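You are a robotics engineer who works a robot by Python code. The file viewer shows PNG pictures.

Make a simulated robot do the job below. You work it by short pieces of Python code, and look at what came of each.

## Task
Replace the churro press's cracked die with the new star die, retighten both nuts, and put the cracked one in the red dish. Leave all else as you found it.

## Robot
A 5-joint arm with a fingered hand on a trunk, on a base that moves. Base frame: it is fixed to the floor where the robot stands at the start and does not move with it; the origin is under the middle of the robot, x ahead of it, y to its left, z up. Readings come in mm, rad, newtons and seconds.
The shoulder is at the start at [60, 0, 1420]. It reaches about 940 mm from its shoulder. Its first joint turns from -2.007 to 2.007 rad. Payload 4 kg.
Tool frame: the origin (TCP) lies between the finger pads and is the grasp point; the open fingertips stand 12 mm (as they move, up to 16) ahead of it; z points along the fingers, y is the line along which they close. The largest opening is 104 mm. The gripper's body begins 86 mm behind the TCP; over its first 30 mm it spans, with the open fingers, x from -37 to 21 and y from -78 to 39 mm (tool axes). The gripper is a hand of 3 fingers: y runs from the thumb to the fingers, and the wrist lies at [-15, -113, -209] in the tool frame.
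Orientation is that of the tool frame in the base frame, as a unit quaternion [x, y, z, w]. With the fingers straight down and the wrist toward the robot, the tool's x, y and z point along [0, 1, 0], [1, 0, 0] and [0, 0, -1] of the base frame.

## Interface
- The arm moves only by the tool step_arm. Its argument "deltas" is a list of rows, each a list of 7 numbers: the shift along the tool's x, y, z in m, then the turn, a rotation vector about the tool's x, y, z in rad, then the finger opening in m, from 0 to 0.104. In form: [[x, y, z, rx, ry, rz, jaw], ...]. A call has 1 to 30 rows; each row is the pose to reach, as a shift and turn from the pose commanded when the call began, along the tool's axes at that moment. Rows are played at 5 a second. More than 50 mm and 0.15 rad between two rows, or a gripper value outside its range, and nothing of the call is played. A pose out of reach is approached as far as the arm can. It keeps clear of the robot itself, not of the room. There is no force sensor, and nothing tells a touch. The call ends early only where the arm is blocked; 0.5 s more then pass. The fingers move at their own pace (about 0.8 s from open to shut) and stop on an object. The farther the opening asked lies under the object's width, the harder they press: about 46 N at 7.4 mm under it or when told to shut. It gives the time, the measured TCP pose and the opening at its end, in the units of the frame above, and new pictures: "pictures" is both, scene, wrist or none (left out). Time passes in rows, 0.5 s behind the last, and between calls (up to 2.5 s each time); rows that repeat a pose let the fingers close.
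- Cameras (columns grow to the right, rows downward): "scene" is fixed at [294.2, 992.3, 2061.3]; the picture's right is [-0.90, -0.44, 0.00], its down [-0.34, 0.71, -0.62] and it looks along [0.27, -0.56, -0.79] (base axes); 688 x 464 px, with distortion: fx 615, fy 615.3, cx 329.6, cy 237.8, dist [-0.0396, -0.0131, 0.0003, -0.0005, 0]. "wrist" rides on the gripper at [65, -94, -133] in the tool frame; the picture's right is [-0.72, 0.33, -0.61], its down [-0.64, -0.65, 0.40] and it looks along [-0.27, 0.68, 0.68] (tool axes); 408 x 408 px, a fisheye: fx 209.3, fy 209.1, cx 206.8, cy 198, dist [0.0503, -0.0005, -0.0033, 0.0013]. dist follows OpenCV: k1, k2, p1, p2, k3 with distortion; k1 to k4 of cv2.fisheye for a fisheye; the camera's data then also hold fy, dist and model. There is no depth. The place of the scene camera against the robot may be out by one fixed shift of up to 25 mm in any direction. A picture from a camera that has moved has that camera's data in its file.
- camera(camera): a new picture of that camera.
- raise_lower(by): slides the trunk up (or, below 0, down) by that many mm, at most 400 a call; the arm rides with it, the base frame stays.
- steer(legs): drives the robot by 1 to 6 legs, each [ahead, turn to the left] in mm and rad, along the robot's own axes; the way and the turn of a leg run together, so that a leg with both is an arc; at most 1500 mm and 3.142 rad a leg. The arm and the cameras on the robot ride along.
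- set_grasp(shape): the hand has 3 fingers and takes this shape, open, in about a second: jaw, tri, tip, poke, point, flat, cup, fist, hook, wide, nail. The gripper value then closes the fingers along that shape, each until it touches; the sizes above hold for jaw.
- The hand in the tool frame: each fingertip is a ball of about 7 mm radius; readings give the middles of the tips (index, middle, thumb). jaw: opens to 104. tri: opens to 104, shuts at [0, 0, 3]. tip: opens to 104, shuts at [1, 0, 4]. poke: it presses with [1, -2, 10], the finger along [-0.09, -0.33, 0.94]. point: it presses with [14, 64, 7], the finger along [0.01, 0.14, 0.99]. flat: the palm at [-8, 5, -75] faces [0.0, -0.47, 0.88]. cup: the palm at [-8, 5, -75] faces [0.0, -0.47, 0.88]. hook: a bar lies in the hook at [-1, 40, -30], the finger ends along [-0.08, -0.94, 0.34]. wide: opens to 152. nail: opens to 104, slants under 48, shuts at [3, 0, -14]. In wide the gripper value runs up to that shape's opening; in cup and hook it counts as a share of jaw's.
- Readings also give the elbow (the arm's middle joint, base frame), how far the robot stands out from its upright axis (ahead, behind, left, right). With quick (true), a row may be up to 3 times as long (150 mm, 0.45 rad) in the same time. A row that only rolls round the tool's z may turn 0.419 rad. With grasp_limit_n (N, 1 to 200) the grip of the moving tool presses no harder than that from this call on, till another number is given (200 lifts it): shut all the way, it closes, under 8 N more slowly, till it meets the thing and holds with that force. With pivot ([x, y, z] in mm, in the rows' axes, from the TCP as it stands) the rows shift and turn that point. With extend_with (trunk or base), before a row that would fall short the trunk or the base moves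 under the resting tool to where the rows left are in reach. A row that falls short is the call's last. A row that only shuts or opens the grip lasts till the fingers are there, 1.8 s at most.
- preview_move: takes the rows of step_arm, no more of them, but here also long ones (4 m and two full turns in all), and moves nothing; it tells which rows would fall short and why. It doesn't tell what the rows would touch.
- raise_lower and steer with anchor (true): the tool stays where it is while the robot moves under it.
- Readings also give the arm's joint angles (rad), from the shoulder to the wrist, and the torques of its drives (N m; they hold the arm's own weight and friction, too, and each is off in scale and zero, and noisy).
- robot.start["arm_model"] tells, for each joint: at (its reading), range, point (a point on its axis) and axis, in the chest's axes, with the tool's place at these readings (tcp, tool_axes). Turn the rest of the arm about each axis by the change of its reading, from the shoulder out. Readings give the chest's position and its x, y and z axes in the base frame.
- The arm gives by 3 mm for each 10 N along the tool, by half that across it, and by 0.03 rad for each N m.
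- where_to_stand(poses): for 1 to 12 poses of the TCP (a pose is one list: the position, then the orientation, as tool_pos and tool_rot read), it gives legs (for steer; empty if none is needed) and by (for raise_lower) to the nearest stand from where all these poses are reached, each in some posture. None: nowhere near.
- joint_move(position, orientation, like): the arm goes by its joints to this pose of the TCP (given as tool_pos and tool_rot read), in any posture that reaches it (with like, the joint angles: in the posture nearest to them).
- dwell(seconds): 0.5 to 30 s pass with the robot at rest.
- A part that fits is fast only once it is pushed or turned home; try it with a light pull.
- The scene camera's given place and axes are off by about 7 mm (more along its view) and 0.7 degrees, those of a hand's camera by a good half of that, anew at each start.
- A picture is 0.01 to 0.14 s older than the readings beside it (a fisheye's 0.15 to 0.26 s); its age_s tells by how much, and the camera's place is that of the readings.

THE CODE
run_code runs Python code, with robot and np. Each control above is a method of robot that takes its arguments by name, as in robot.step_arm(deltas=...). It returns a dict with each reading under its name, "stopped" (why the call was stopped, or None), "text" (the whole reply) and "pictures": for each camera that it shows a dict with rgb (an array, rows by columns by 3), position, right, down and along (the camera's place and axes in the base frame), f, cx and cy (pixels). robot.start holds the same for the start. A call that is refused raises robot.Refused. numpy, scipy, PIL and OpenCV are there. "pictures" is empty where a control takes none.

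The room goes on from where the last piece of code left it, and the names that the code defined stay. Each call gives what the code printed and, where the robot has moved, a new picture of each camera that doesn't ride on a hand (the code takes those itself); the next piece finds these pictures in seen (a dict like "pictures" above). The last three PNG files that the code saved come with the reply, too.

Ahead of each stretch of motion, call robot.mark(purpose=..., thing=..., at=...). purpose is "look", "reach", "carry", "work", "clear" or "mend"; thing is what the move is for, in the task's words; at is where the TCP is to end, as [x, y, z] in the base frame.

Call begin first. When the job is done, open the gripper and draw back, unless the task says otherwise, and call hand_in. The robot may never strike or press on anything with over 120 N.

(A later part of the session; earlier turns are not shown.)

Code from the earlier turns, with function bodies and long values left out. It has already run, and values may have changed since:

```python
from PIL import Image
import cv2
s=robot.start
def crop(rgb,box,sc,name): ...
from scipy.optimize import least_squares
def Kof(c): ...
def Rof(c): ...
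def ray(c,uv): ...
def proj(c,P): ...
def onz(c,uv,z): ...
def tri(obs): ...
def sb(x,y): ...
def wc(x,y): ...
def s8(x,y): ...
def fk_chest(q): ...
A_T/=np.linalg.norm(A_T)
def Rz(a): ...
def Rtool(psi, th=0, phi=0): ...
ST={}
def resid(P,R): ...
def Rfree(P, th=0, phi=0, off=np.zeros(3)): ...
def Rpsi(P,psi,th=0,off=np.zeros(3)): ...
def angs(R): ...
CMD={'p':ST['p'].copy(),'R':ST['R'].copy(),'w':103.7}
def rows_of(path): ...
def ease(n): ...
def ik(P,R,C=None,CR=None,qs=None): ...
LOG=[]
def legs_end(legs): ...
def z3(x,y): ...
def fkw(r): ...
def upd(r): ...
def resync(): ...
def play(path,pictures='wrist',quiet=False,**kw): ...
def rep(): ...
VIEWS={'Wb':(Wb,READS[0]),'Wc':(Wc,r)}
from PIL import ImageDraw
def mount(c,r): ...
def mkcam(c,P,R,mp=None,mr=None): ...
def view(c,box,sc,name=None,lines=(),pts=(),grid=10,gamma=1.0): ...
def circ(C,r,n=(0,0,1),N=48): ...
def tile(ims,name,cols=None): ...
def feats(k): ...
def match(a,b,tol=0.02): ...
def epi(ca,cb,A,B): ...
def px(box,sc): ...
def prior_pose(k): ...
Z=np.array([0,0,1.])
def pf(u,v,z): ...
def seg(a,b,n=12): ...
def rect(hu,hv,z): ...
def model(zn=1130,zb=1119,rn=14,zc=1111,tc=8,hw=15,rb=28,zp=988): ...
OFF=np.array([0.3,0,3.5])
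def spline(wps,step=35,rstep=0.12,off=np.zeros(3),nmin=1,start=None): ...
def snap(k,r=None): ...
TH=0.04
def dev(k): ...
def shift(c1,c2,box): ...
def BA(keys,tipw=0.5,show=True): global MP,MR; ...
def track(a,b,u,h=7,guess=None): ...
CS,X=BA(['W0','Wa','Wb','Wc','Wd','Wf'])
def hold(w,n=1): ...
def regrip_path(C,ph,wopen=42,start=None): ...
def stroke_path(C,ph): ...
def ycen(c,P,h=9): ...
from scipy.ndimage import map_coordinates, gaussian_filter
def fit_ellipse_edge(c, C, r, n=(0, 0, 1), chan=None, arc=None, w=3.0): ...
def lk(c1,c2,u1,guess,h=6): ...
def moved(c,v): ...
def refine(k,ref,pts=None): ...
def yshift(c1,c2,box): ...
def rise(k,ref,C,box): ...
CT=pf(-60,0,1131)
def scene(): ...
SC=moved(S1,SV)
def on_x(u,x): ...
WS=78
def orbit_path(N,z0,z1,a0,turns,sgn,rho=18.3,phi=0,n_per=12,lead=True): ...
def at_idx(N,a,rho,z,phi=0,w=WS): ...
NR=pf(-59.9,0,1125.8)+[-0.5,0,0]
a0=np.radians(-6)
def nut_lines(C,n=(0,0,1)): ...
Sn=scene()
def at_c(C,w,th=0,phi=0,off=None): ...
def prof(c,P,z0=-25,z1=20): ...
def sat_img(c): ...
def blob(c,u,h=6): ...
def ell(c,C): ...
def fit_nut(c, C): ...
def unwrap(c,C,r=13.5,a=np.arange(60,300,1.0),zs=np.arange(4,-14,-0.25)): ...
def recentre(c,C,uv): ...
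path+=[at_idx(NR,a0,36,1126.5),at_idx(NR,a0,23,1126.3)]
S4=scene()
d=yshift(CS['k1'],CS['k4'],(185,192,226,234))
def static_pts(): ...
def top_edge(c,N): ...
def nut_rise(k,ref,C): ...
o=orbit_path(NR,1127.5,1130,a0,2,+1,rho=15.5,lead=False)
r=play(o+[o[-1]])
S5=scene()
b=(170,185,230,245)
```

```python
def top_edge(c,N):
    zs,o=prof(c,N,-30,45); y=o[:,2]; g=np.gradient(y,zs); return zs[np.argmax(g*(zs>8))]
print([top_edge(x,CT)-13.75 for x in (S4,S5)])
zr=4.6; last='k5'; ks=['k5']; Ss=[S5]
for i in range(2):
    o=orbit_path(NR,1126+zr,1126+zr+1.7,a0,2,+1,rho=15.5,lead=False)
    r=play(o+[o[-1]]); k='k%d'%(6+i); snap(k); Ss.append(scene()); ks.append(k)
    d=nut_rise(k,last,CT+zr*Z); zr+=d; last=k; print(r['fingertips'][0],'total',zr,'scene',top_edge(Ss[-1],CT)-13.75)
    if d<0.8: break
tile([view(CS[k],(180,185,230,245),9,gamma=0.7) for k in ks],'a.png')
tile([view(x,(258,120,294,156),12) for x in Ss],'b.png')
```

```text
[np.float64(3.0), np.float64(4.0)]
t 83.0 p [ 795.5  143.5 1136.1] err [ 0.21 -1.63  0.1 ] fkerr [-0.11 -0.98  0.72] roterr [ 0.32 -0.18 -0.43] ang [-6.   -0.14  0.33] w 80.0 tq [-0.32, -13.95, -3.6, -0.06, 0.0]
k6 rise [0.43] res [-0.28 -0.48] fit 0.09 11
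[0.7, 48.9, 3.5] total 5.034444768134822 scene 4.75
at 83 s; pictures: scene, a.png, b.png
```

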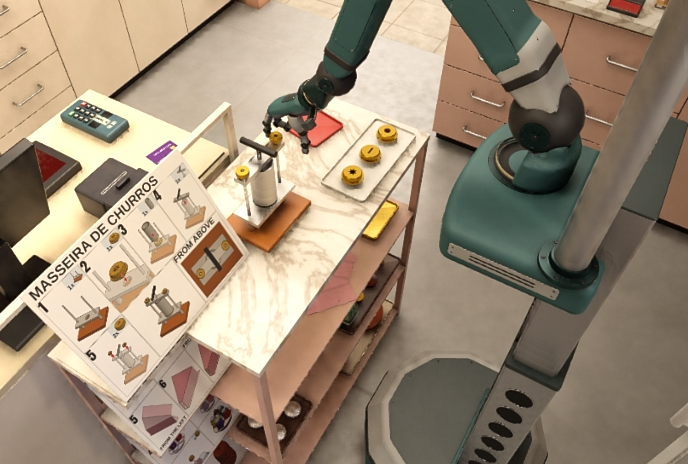

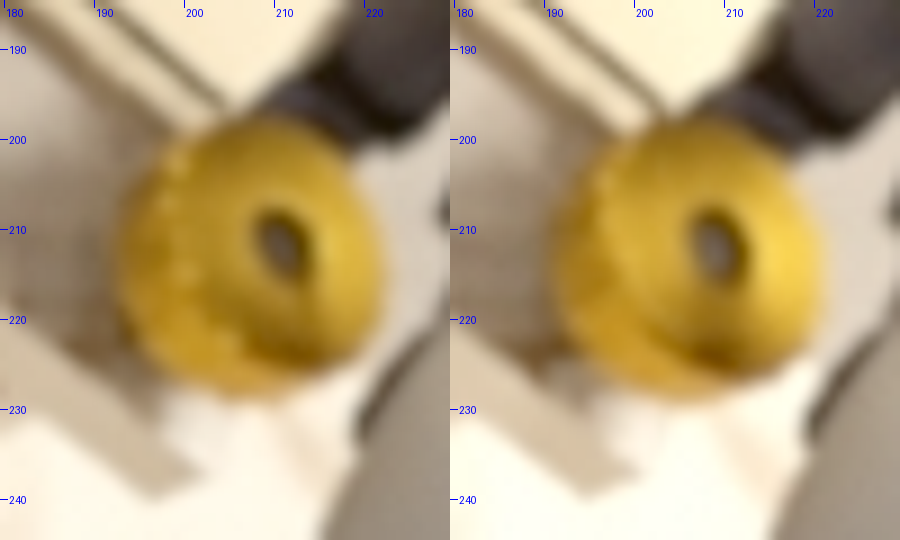

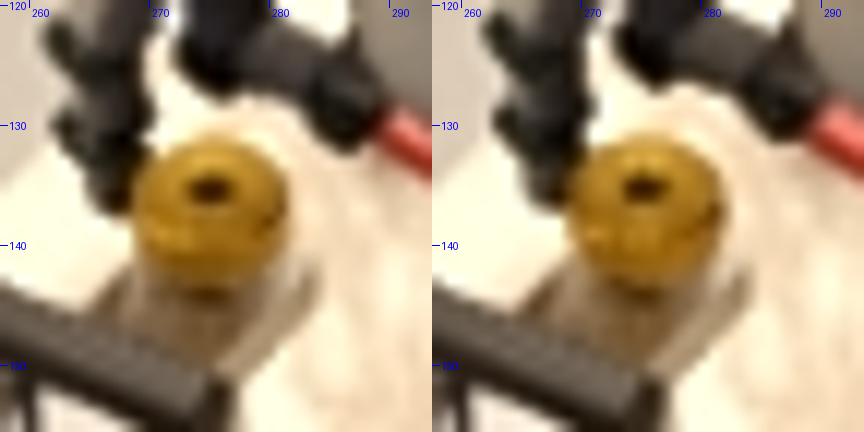

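```python
robot.mark(purpose='work',thing='right nut: lift off the rod',at=[float(x) for x in NR+[0,0,9]])
C=NR+[0,0,4.5]
path=[at_idx(NR,a0,26,1131,w=74),at_c(C+[-5,0.5,0],58),at_c(C,44),at_c(C,0)]
path+=[at_c(C+[0,0,2],0),at_c(C+[0,0,4],0),at_c(C+[0,0,4],0)]
r=play(path,grasp_limit_n=9); print(r['fingertips']); snap('k7'); S7=scene(); print('scene',top_edge(S7,CT)-13.75)
b=(160,210,225,275)
tile([view(CS[k],b,10,gamma=0.6) for k in ('k3','k7')],'a.png')
```

```text
t 86.7 p [ 824.9  140.7 1139.2] err [-0.91 -1.07  1.4 ] fkerr [-0.81 -0.64  0.77] roterr [ 0.24 -0.09 -0.39] ang [-6.   -0.07  0.25] w 19.8 tq [-0.23, -16.16, -4.98, -0.52, -0.04]
[[0.3, 18.3, 3.3], [-7.7, -3.4, -57.0], [0.7, -18.9, 3.2]]
scene 8.25
at 87 s; pictures: scene, a.png
```

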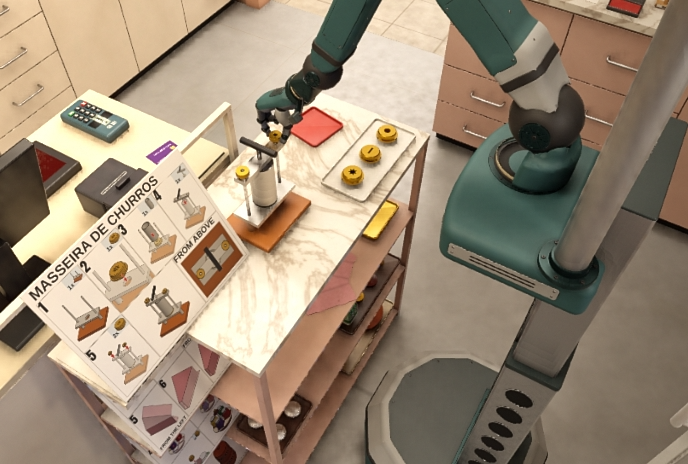

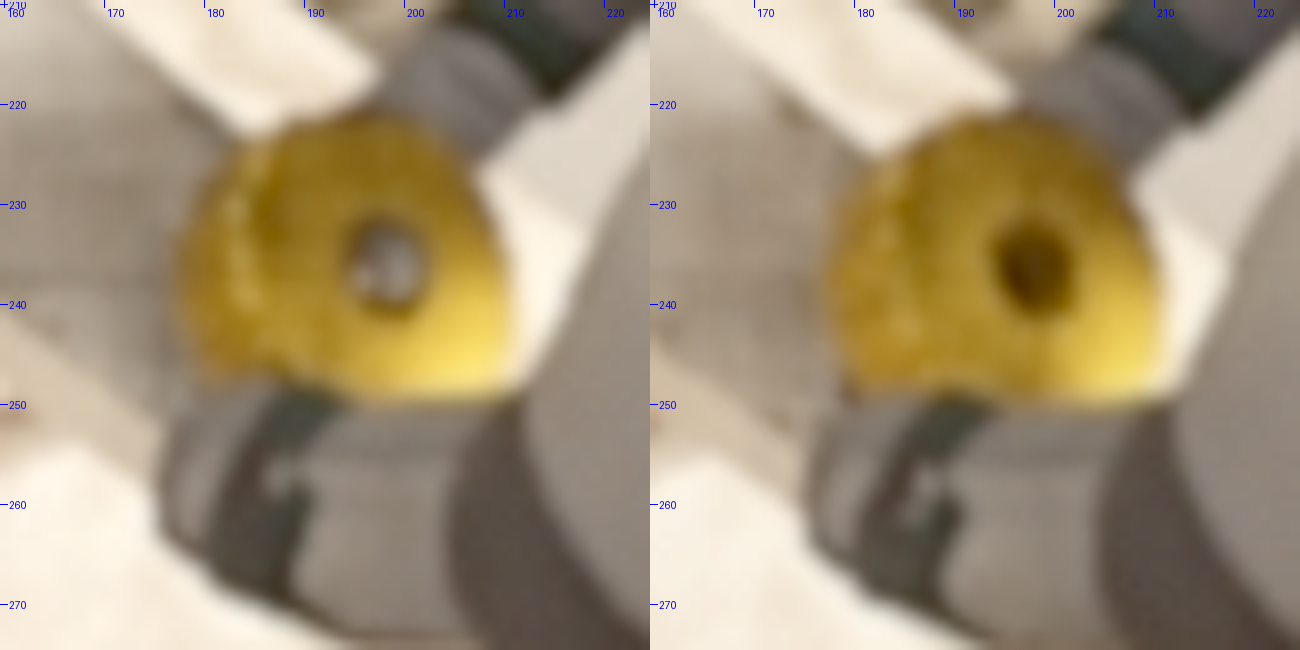

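```python
def ortho(c,x0,x1,y0,y1,z,res=1.0):
    xs=np.arange(x1,x0,-res); ys=np.arange(y1,y0,-res); Xg,Yg=np.meshgrid(xs,ys,indexing='ij'); u=proj(c,np.stack([Xg,Yg,np.full_like(Xg,z)],-1).reshape(-1,3)).astype(np.float32).reshape(*Xg.shape,2)
    return cv2.remap(c['rgb'],u[...,0],u[...,1],cv2.INTER_CUBIC)
def ncc(a,b):
    a=a[...,2].astype(float);b=b[...,2].astype(float); a=gaussian_filter(a,1.5)-gaussian_filter(a,10); b=gaussian_filter(b,1.5)-gaussian_filter(b,10); return (a*b).sum()/np.sqrt((a*a).sum()*(b*b).sum())
for a,b in [('Wa','Wb'),('Wa','Wd'),('Wb','Wd'),('Wb','k1'),('Wb','Wh')]:
    out=[]
    for box in [(660,740,70,190),(670,750,190,310),(680,780,320,450),(800,900,-40,90)]:
        zs=np.arange(905,935,0.5); sc=[ncc(ortho(CS[a],*box,z),ortho(CS[b],*box,z)) for z in zs]; out.append((float(zs[np.argmax(sc)]),round(float(max(sc)),2)))
    print(a,b,out)
im=Image.fromarray(ortho(SC,560,1040,-320,600,920,0.7)); d=ImageDraw.Draw(im)
for x in range(600,1040,50): d.text((2,(1040-x)/0.7-5),str(x),fill=(0,0,255)); d.line([(25,(1040-x)/0.7),(im.width,(1040-x)/0.7)],fill=(120,160,255))
for y in range(-300,600,50): d.text(((600-y)/0.7,2),str(y),fill=(0,0,255)); d.line([((600-y)/0.7,12),((600-y)/0.7,im.height)],fill=(120,160,255))
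im.save('a.png')
```

```text
Wa Wb [(918.5, 0.95), (918.5, 0.94), (919.0, 0.15), (917.0, 0.42)]
Wa Wd [(919.0, 0.94), (918.5, 0.44), (905.0, 0.06), (918.5, 0.09)]
Wb Wd [(918.0, 0.99), (905.0, 0.5), (905.0, 0.02), (928.5, 0.13)]
Wb k1 [(928.0, 0.98), (905.0, 0.46), (905.0, 0.01), (921.5, 0.09)]
Wb Wh [(934.5, -0.03), (905.0, -0.0), (919.5, -0.01), (933.0, 0.43)]
at 87 s; pictures: a.png
```

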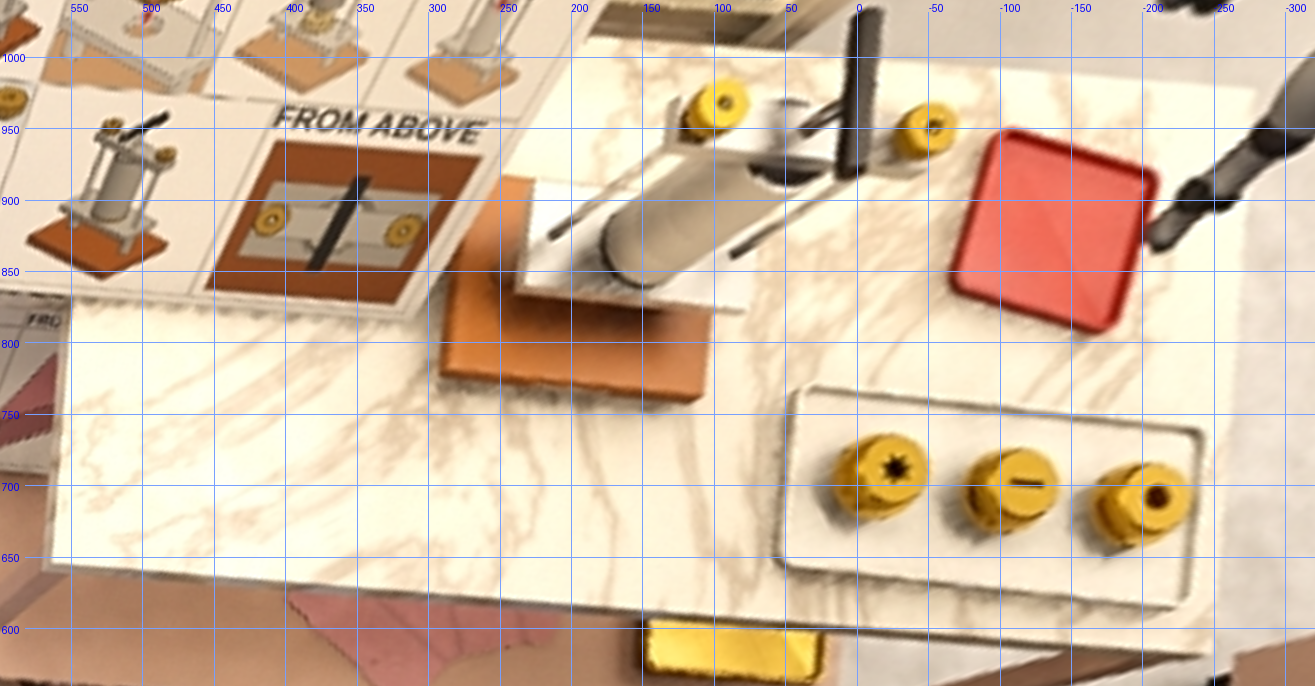

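```python
ZT=918.5; PR=np.array([700,120,932.0])
robot.mark(purpose='carry',thing='right nut',at=[700,120,936])
C=NR+[0,0,8.5]
path=[at_c(C+[0,0,6],0),at_c(C+[0,0,15],0)]
path+=spline([(C+[-8,-1,27],0,0,0),(C+[-55,-10,24],0,0,0),((718,122,1080),0,0,0),(PR+[0,0,30],0,0,0),(PR+[0,0,8],0,0,0)],off=OFF,start=(C+[0,0,15],0,0,0),step=32)
path+=[at_c(PR+[0,0,3],0),at_c(PR,0)]
r=play(path); print(r['fingertips']); c=snap('m0')
view(c,(120,160,280,320),7,'a.png',lines=nut_lines(PR+[-0.7,-0.4,5.5])+[circ([PR[0]-.7,PR[1]-.4,ZT],7)],gamma=0.8)
```

```text
t 89.9 p [698.5 120.8 936.5] err [-1.45  1.1   1.  ] fkerr [-1.72  0.26  0.4 ] roterr [ 0.15 -0.18 -0.04] ang [-10.46  -0.15   0.18] w 20.0 tq [0.29, -15.88, -0.87, -0.68, -0.09]
[[0.3, 18.3, 3.3], [-8.1, -3.3, -58.1], [-1.1, -20.5, 2.3]]
at 90 s; pictures: scene, a.png
```

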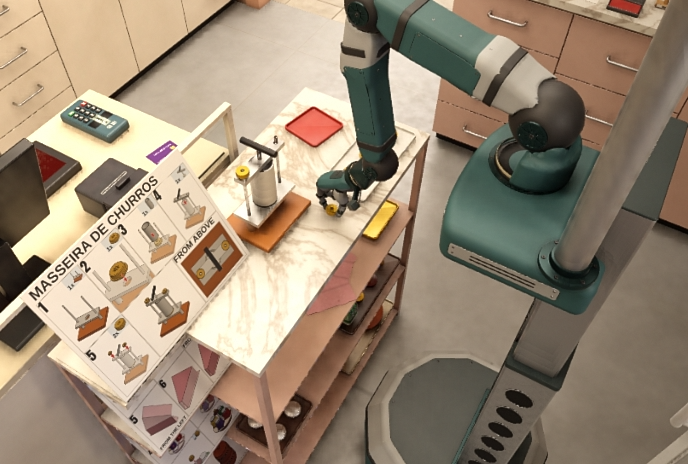

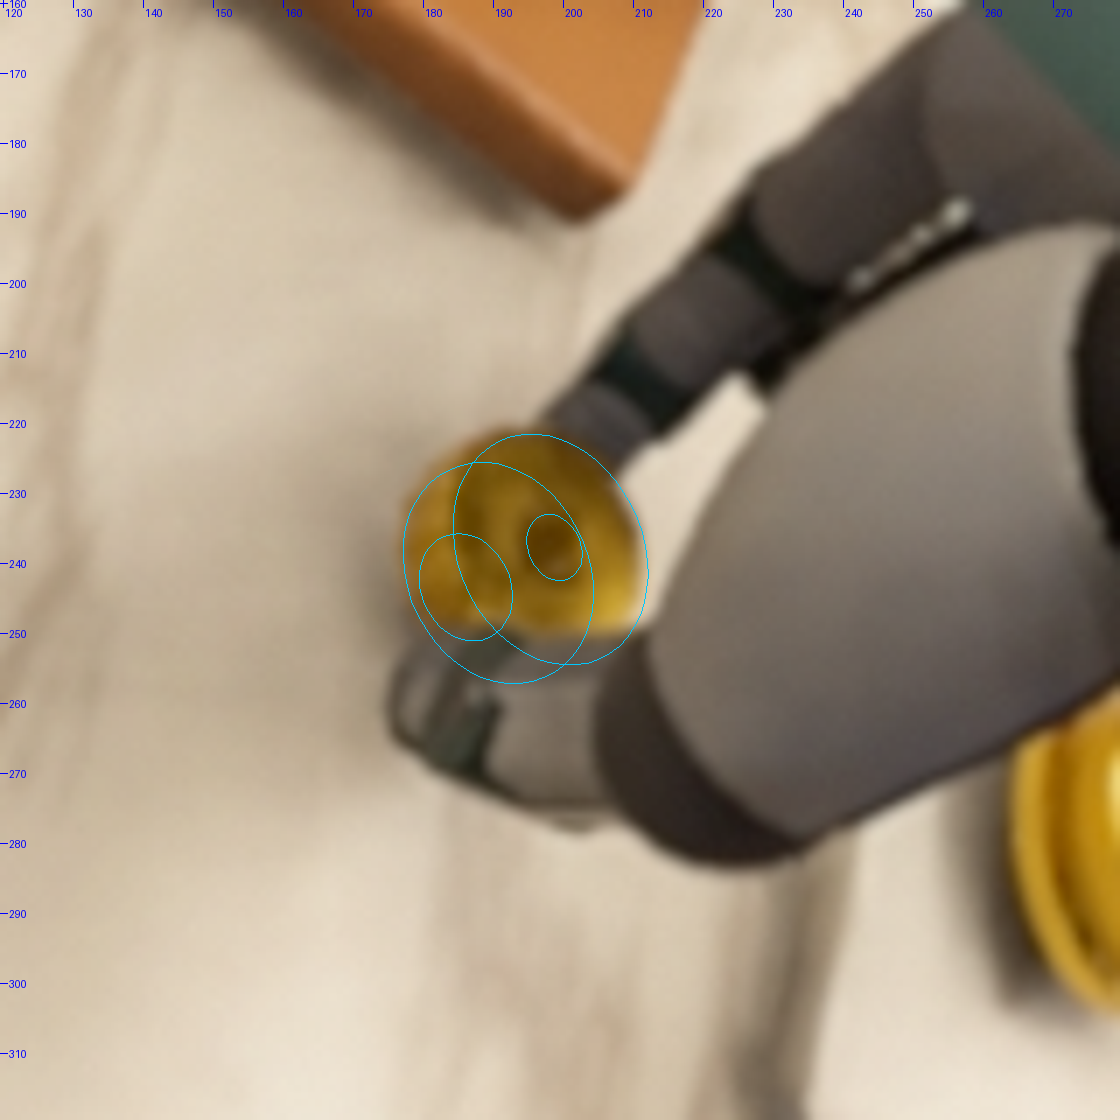

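```python
def gfeat(r):
    q=np.array(r['joint angles']); p_,R_,pts=fk_chest(q); az=-q[0]; e=np.array([np.cos(az),np.sin(az),0])
    up=(pts[2]-pts[1])@e; fo=(pts[3]-pts[2])@e; ha=(R_@A_T)@e; hp=(R_@np.array([0,0.8,-0.6]))@e
    return up/1000,fo/1000,ha,hp
FREE=[s,LOG[0][1],VIEWS['Wb'][1],VIEWS['Wc'][1],VIEWS['Wd'][1],VIEWS['We'][1],VIEWS['Wf'][1],VIEWS['k0'][1],VIEWS['k7'][1]]
def gfit():
    global GP
    F=np.array([gfeat(r) for r in FREE]); T=np.array([[r['joint torques'][i] for i in (1,3,5)] for r in FREE])
    def m(p,F): 
        F=np.atleast_2d(F); h=p[2]*F[:,2]+p[3]*F[:,3]; return np.stack([p[0]*F[:,0]+p[1]*F[:,1]+h+p[4],p[7]*(p[1]*F[:,1]+h)+p[5],p[8]*h+p[6]],1)
    o=least_squares(lambda p:np.r_[((m(p,F)-T)/[0.4,0.2,0.1]).ravel(),p[4]/0.6,p[5]/0.4,p[6]/0.15,(p[7]-1)/0.05,(p[8]-1)/0.05],[-30,-15,-1,0,0,0,0,1,1]); GP=(m,o.x); return m(o.x,F)-T
def force(r=None):
    r=r or ST['r']; t=np.array([r['joint torques'][i] for i in (0,1,3,5)]); t[1:]-=GP[0](GP[1],gfeat(r))[0]
    q=np.array(r['joint angles']); p_,R_,pts=fk_chest(q); az=-q[0]; n=np.array([-np.sin(az),np.cos(az),0])
    J=np.array([np.cross(a,p_-pt) for a,pt in zip([-Z,n,n,n],pts[:4])])/1000; w=1/np.array([0.4,0.5,0.25,0.12])
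    return ST['CR']@np.linalg.lstsq(J*w[:,None],-t*w,rcond=None)[0]
print(gfit().T,GP[1])
for k in ('Wg','Wh','h0','h1','k1','k2','k3','k4','k5','k6','k7','m0'): print(k,force(VIEWS[k][1]))
```

```text
[[-0.03 -0.15 -0.17 -0.21  0.28 -0.25  0.57 -0.24 -0.06]
 [ 0.04 -0.11 -0.19  0.43 -0.22 -0.1  -0.    0.55 -0.19]
 [-0.04  0.08  0.07 -0.07  0.07  0.06 -0.02 -0.07 -0.1 ]] [-51.95 -20.22  -1.19   0.02   0.58  -0.84   0.07   1.03   0.99]
Wg [ 0.25 -0.38 -0.55]
Wh [-0.14  4.24 -2.37]
h0 [ 10.88 -12.22   4.64]
h1 [-0.97 -0.82  1.92]
k1 [ 1.35 -0.37  1.6 ]
k2 [1.17 0.43 0.01]
k3 [-1.16  0.71 -6.1 ]
k4 [ 3.82 -1.08 -0.09]
k5 [2.72 0.65 1.18]
k6 [ 1.21 -0.72  2.08]
k7 [ 0.47 -0.47 -0.17]
m0 [-0.41  0.78  1.3 ]
at 90 s; pictures: none, as the robot has not moved
```

```python
def rep():
    r=ST['r']; print('t',r['clock'],'p',ST['p'],'err',(ST['p']+fkw(r)[0])/2-CMD['p'],'ang',np.degrees(angs(ST['R'])),'w',r['width'],'F',force().round(1),'roll tq',r['joint torques'][6],'tips',r['fingertips'][0],r['fingertips'][2])
r=play([at_c(PR-[0,0,1.7],0)]); snap('m1')
```

```text
t 90.4 p [698.1 120.9 934.2] err [-1.5   0.86  0.64] ang [-10.46  -0.15   0.18] w 20.0 F [-1.1 -0.2  1.3] roll tq 0.04 tips [0.3, 18.3, 3.3] [-1.1, -20.5, 2.3]
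at 90 s; pictures: scene
```

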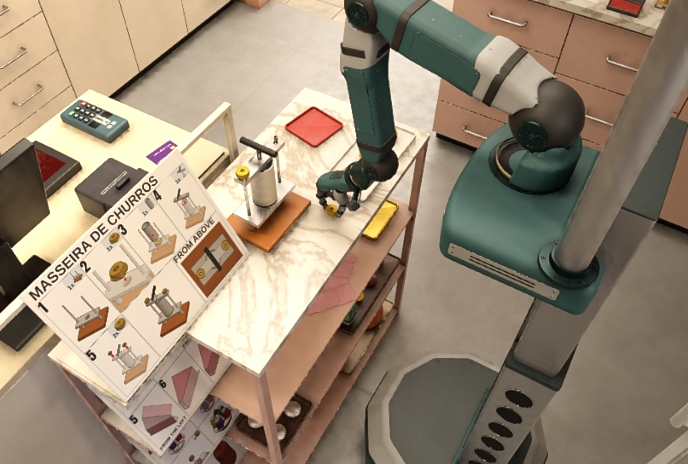

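```python
for a,b in [('Wb','m1'),('Wd','m1'),('Wa','m1')]:
    out=[]
    for box in [(640,740,150,220),(650,750,200,290)]:
        zs=np.arange(905,935,0.25); sc=[ncc(ortho(CS[a],*box,z),ortho(CS[b],*box,z)) for z in zs]; out.append((float(zs[np.argmax(sc)]),round(float(max(sc)),2)))
    print(a,b,out)
S8=scene()
tile([view(CS['m1'],(165,210,225,270),11,gamma=0.6),view(S8,(315,192,350,227),18,gamma=0.7,lines=[circ([698.5,120.5,ZT],7)]+nut_lines(np.array([698.5,120.5,936.3])))],'a.png')
view(CS['m1'],(0,0,408,408),3,'b.png',gamma=0.9)
```

```text
Wb m1 [(919.0, 0.88), (912.25, 0.38)]
Wd m1 [(918.25, 0.89), (909.25, 0.21)]
Wa m1 [(920.0, 0.87), (934.75, 0.41)]
at 90 s; pictures: a.png, b.png
```

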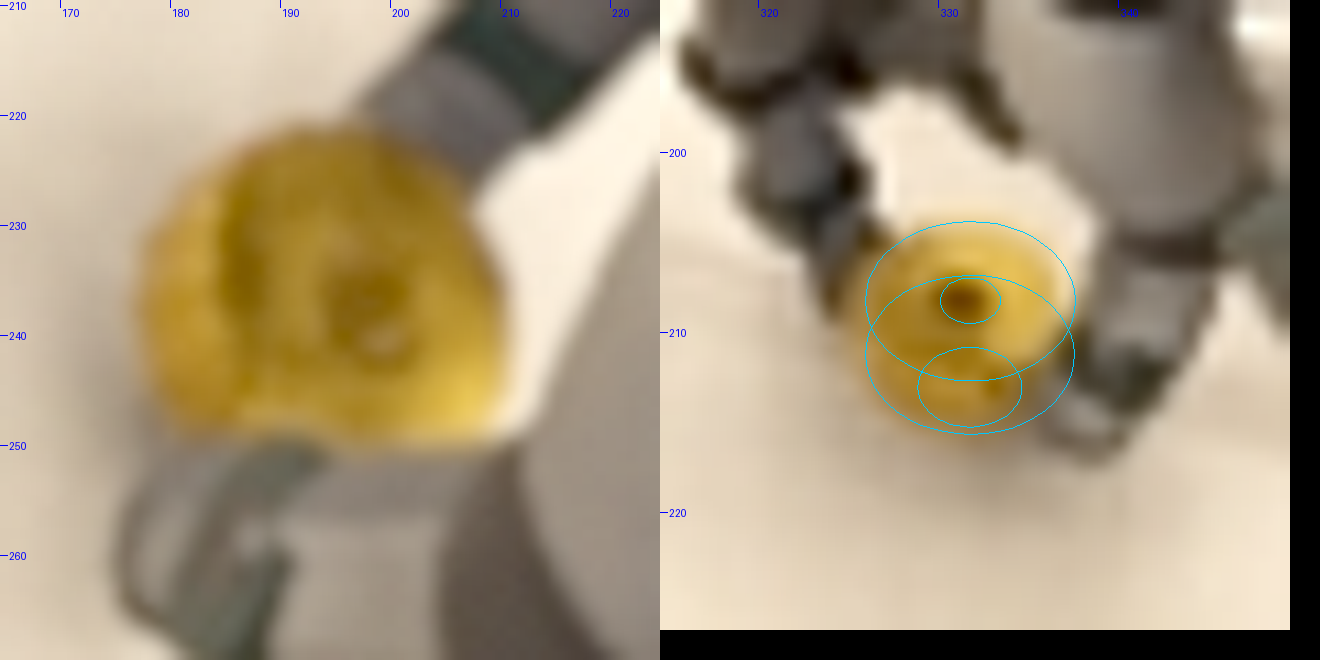

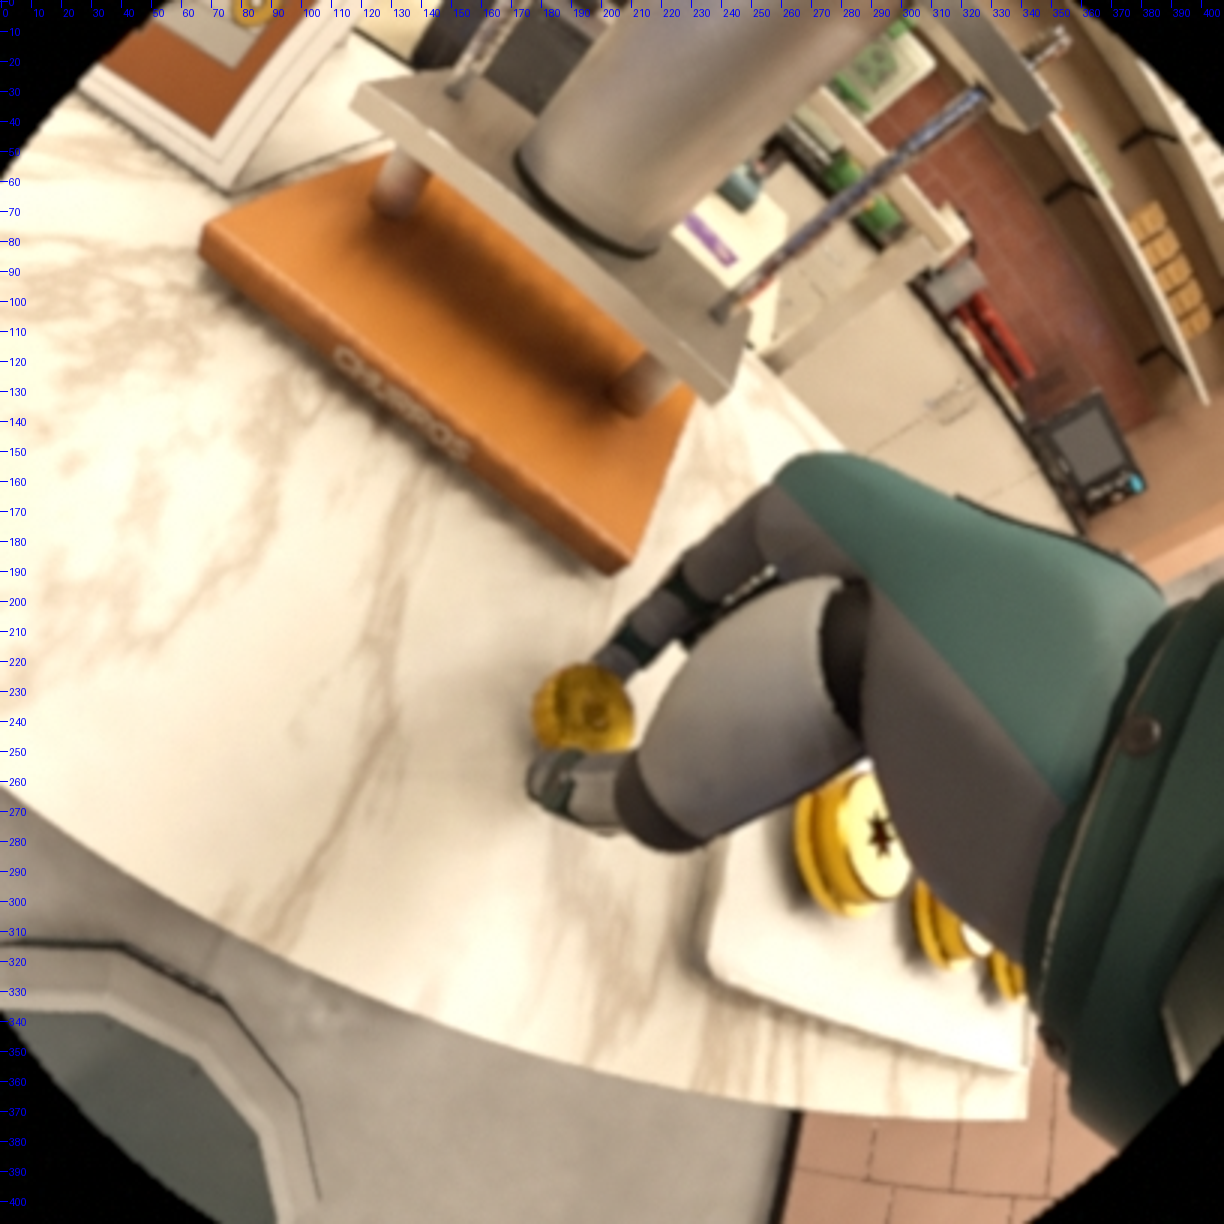

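```python
c=CS['m1']
L=[seg(pf(-60,0,988),pf(-60,0,1133.8)),rect(75,14,1112),rect(75,14,1104),rect(75,35,988),rect(75,35,978),circ(pf(0,0,988),28)]
view(c,(290,0,380,70),13,'a.png',lines=L,pts=[pf(-60,0,z) for z in (1104,1112,1120,1133.8)],gamma=0.8)
view(c,(100,0,270,145),7,'b.png',lines=L,gamma=0.8)
```

```text
at 90 s; pictures: a.png, b.png
```

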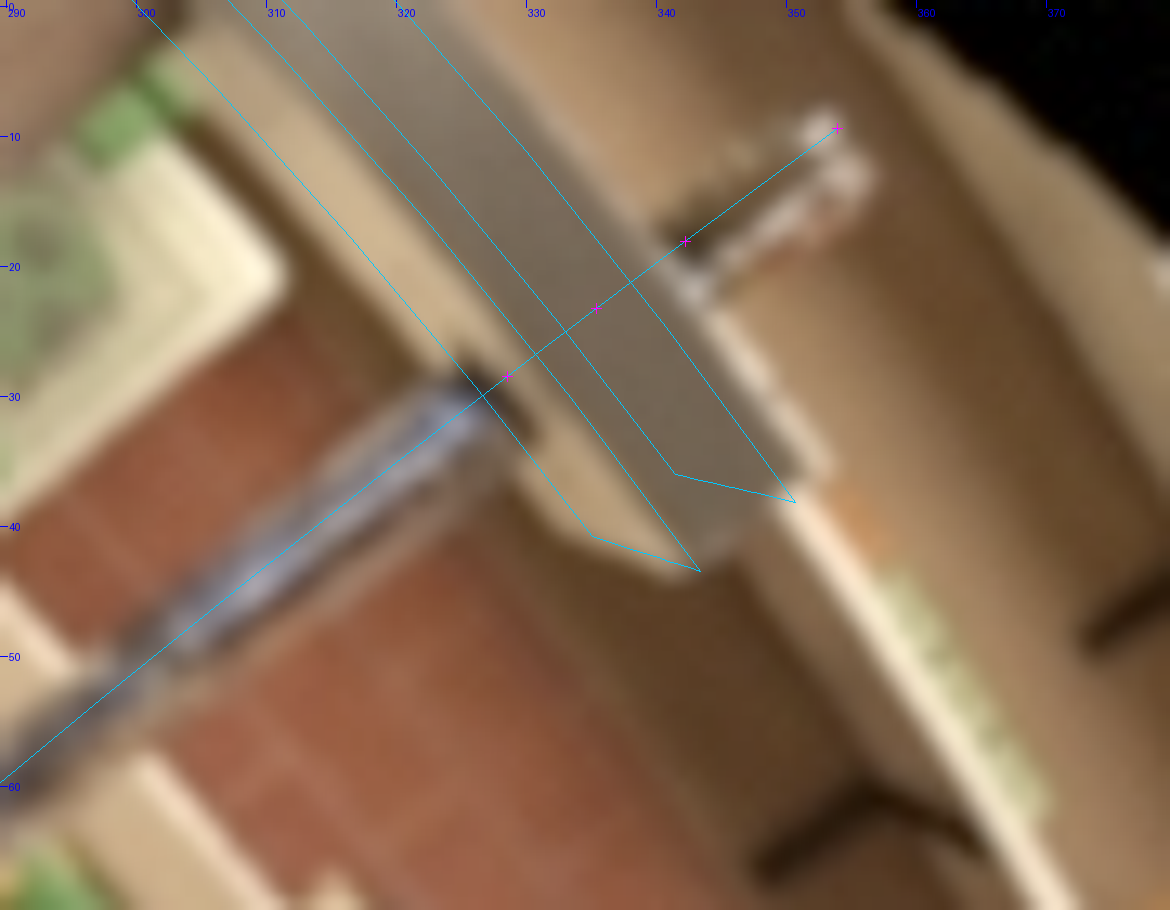

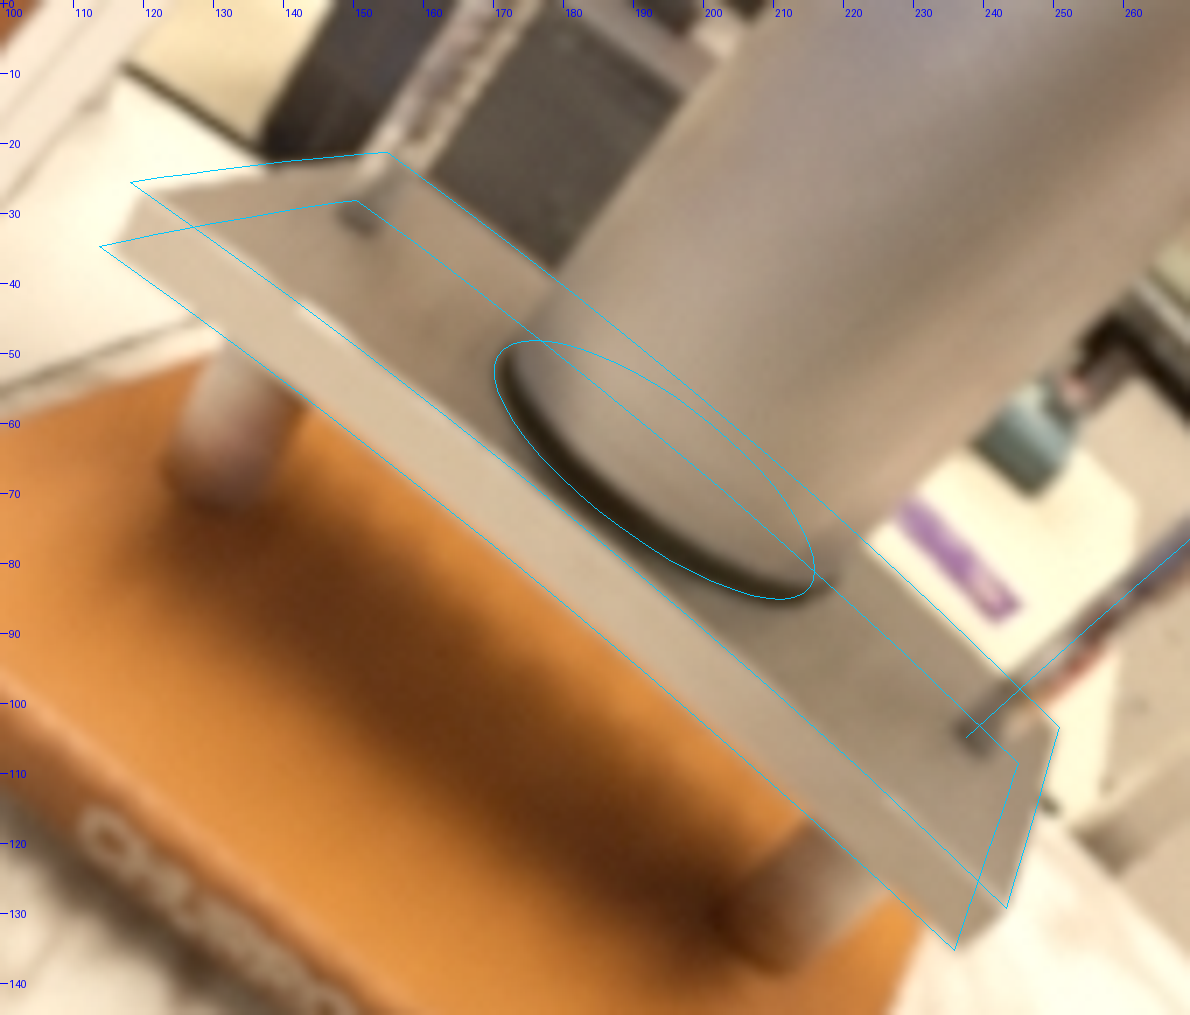

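```python
PR=np.array([700,120,928.0])
r=play([at_c(PR,0)],pictures=None)
robot.mark(purpose='clear',thing='right nut',at=[700,120,970])
r=play([at_c(PR,46),at_c(PR+[0,0,8],46),at_c(PR+[0,0,22],46)]); snap('m2')
NL=pf(59.9,0,1125.8)+[-0.5,0,0]
robot.mark(purpose='reach',thing='left nut',at=[float(x) for x in NL])
phL0=np.radians(13); phL1=np.radians(-27)
print(np.degrees([Rfree(NL,TH,ph,OFF)[1] for ph in (phL0,0,phL1)]))
path=spline([((700,150,1040),0,0,46),((725,225,1160),0.01,0.05,46),((790,258,1178),0.03,0.15,46),(NL+[0,0,20],TH,phL0,46)],off=OFF,step=36)
r=play(path+[path[-1]]); c=snap('n0')
def model(zn=1131,zb=1120,rn=13.5,zc=1115,tc=12,hw=13,rb=28,zp=988):
    L=[]
    for u in (-60,60): L+=[circ(pf(u,0,zn),rn),circ(pf(u,0,zb),rn),circ(pf(u,0,1133.7),3),circ(pf(u,0,zp),3)]
    L+=[rect(74,hw,zc),rect(74,hw,zc-tc),rect(74,35,zp),circ(pf(0,0,zc-tc),rb),circ(pf(0,0,zp+4),rb)]
    return L
view(c,(130,170,300,340),7,'a.png',lines=model(),gamma=0.9)
view(CS['m2'],(150,210,220,280),10,'b.png',gamma=0.8)
```

```text
t 90.9 p [699.2 120.7 932.1] err [-1.24  0.8   0.65] ang [-10.46  -0.15   0.18] w 20.1 F [ 1.1  0.4 -2.5] roll tq 0.02 tips [0.3, 18.3, 3.3] [-1.1, -20.5, 2.3]
t 93.0 p [698.6 119.3 954.2] err [-1.25  0.03  0.55] ang [-10.46  -0.15   0.18] w 45.0 F [-0.9  0.5  2.8] roll tq -0.06 tips [-0.2, 30.8, 4.5] [-0.4, -30.7, 2.9]
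[-11.78   7.05  42.41]
t 95.9 p [ 839.3  260.3 1150.6] err [ 0.24 -0.02  1.83] ang [-11.86   2.12  13.26] w 44.4 F [-1.   1.3  0.7] roll tq -0.02 tips [-0.2, 30.8, 4.5] [-0.4, -30.7, 2.9]
at 96 s; pictures: scene, a.png, b.png
```

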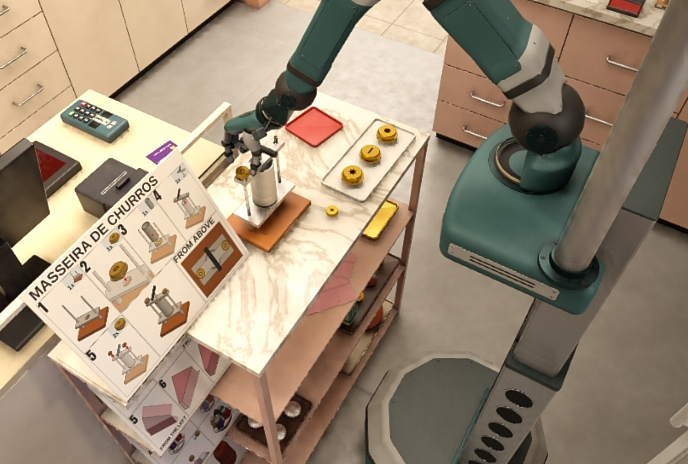

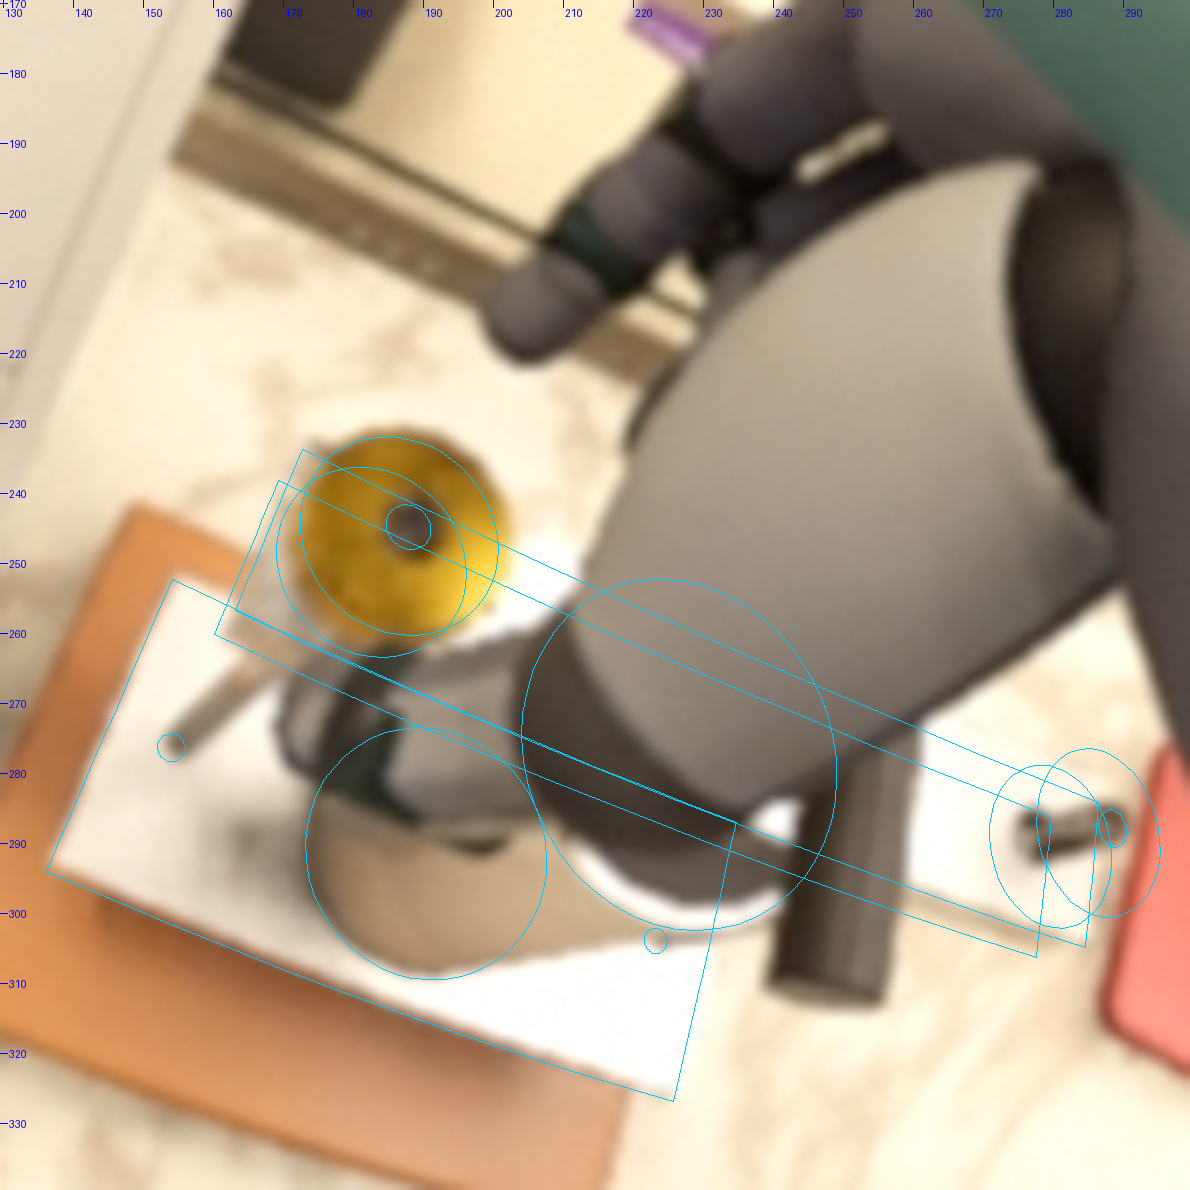

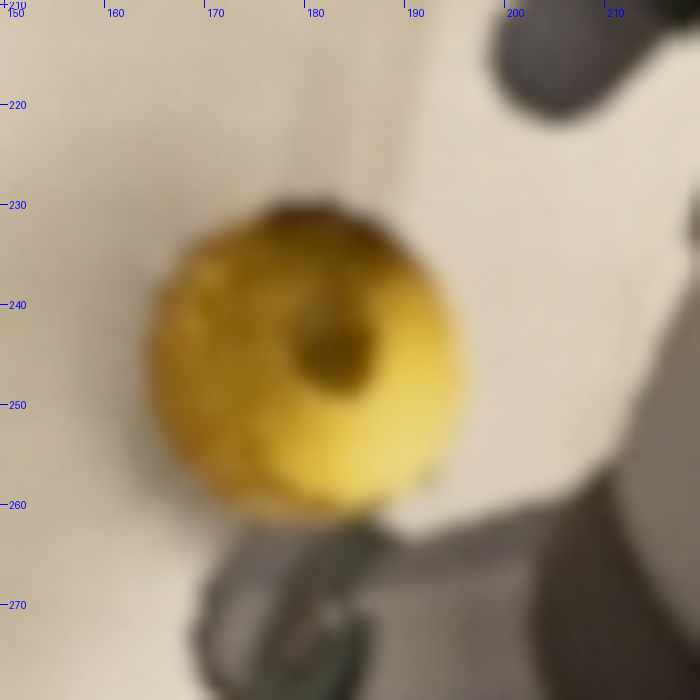

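```python
NL=NL+[0,-0.4,0]
path=spline([(NL,TH,phL0,42)],off=OFF,step=7); path+=[(path[-1][0],path[-1][1],0)]
r=play(path,grasp_limit_n=20); snap('n1')
robot.mark(purpose='work',thing='left nut: loosen',at=[float(x) for x in NL])
r=play(stroke_path(NL+[0,0,0.2],phL1)); snap('n2')
tile([view(CS[k],(140,180,260,300),5,gamma=0.8) for k in ('n1','n2')],'a.png')
```

```text
t 99.1 p [ 838.   259.7 1129.7] err [-0.19  0.13  0.39] ang [-12.01   2.16  13.42] w 21.2 F [-1.6 -3.2 -2.1] roll tq 0.01 tips [3.0, 17.7, 4.5] [1.7, -20.3, 2.6]
t 101.8 p [ 838.4  263.5 1132. ] err [0.28 0.65 2.17] ang [ 41.98   2.21 -26.66] w 20.1 F [-0.1  2.9  0.7] roll tq -0.31 tips [-0.2, 18.6, 5.1] [7.5, -16.8, 2.4]
at 102 s; pictures: scene, a.png
```

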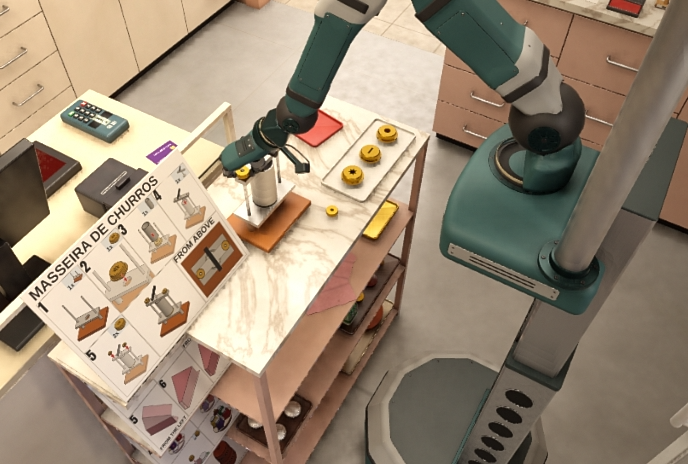

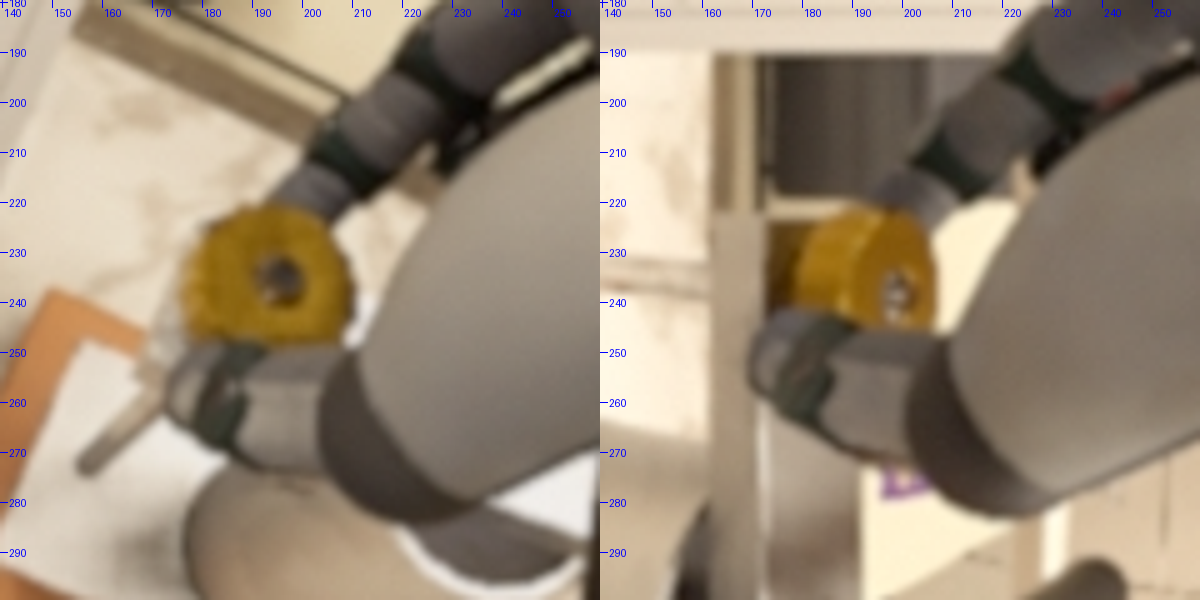

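```python
r=play(regrip_path(NL+[0,0,-0.3],phL0),pictures=None)
r=play(stroke_path(NL+[0,0,0],phL1)); snap('n3')
tile([view(CS[k],(150,200,230,280),8,gamma=0.7) for k in ('n2','n3')],'a.png')
```

```text
t 107.4 p [ 837.4  260.6 1130.2] err [-0.86  0.61  1.47] ang [-12.01   2.21  13.17] w 23.2 F [-0.1  2.7 -0.2] roll tq -0.13 tips [0.1, 18.9, 3.3] [1.8, -18.4, 2.9]
t 109.9 p [ 839.6  260.9 1130.2] err [ 1.68 -1.58  1.82] ang [ 42.06   1.67 -27.05] w 22.6 F [ 2.  -0.7  4. ] roll tq -0.08 tips [2.8, 19.0, 3.7] [0.7, -18.0, 2.7]
at 110 s; pictures: scene, a.png
```

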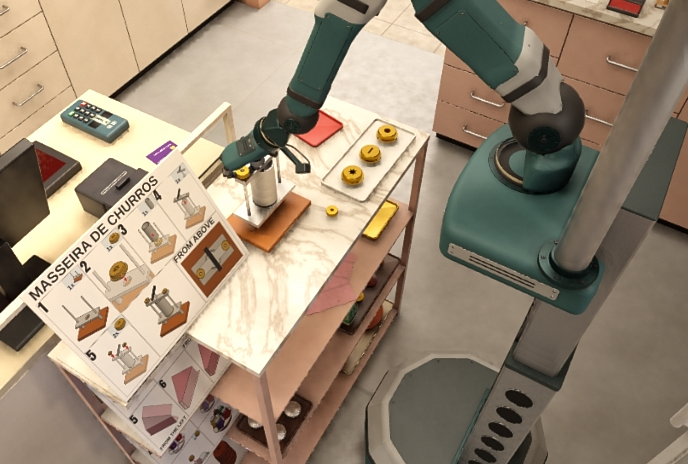

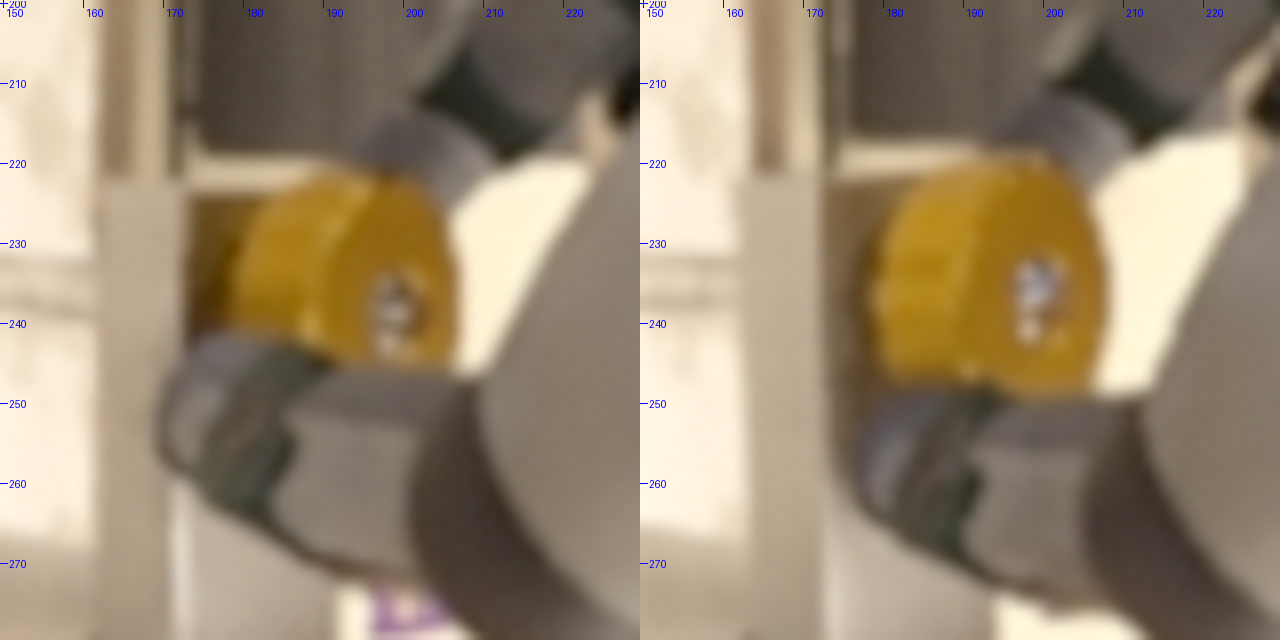

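```python
aL=np.radians(7); CL=pf(60,0,1131)
def idx_centre(N,a,rho,z):
    P,R,_=at_idx(N,a,rho,z); return P+R@OFF
_,th_,ph_=angs(CMD['R']); c0=CMD['p']+CMD['R']@OFF
path=hold(50)+spline([(NL+[-3,0,0],0.02,ph_/2,70),(idx_centre(NL,aL,26,1126),0,0,WS)],off=OFF,start=(c0,th_,ph_,50),step=14,rstep=0.135)
o=orbit_path(NL,1126,1127.3,aL,1,+1,rho=15.5)
r=play(path+o+[o[-1]]); snap('n4'); Ss=[scene()]; print('scene',top_edge(Ss[-1],CL)-15.75)
o=orbit_path(NL,1127.3,1128.7,aL,2,+1,rho=15.5,lead=False)
r=play(o+[o[-1]]); snap('n5'); Ss.append(scene()); print('scene',top_edge(Ss[-1],CL)-15.75)
nut_rise('n5','n4',CL+Z)
tile([view(CS[k],(180,185,230,245),9,gamma=0.7) for k in ('n4','n5')],'a.png')
tile([view(x,(224,152,260,188),12) for x in [SC]+Ss],'b.png')
```

```text
t 115.6 p [ 808.4  257.4 1132.5] err [ 0.71 -0.31  1.5 ] ang [ 6.89 -0.18  0.31] w 79.9 F [2.3 0.4 1.6] roll tq -0.13 tips [-0.2, 49.6, 3.8] [0.0, -45.9, 3.7]
scene 0.75
t 121.1 p [ 809.6  257.4 1135.1] err [ 1.45 -0.24  2.57] ang [ 6.81 -0.33  0.14] w 80.2 F [2.7 0.6 2.6] roll tq -0.03 tips [-0.2, 49.6, 3.8] [0.0, -45.9, 3.7]
scene 2.75
n5 rise [1.7] res [-0.4  -0.66] fit 0.07 6
at 121 s; pictures: scene, a.png, b.png
```

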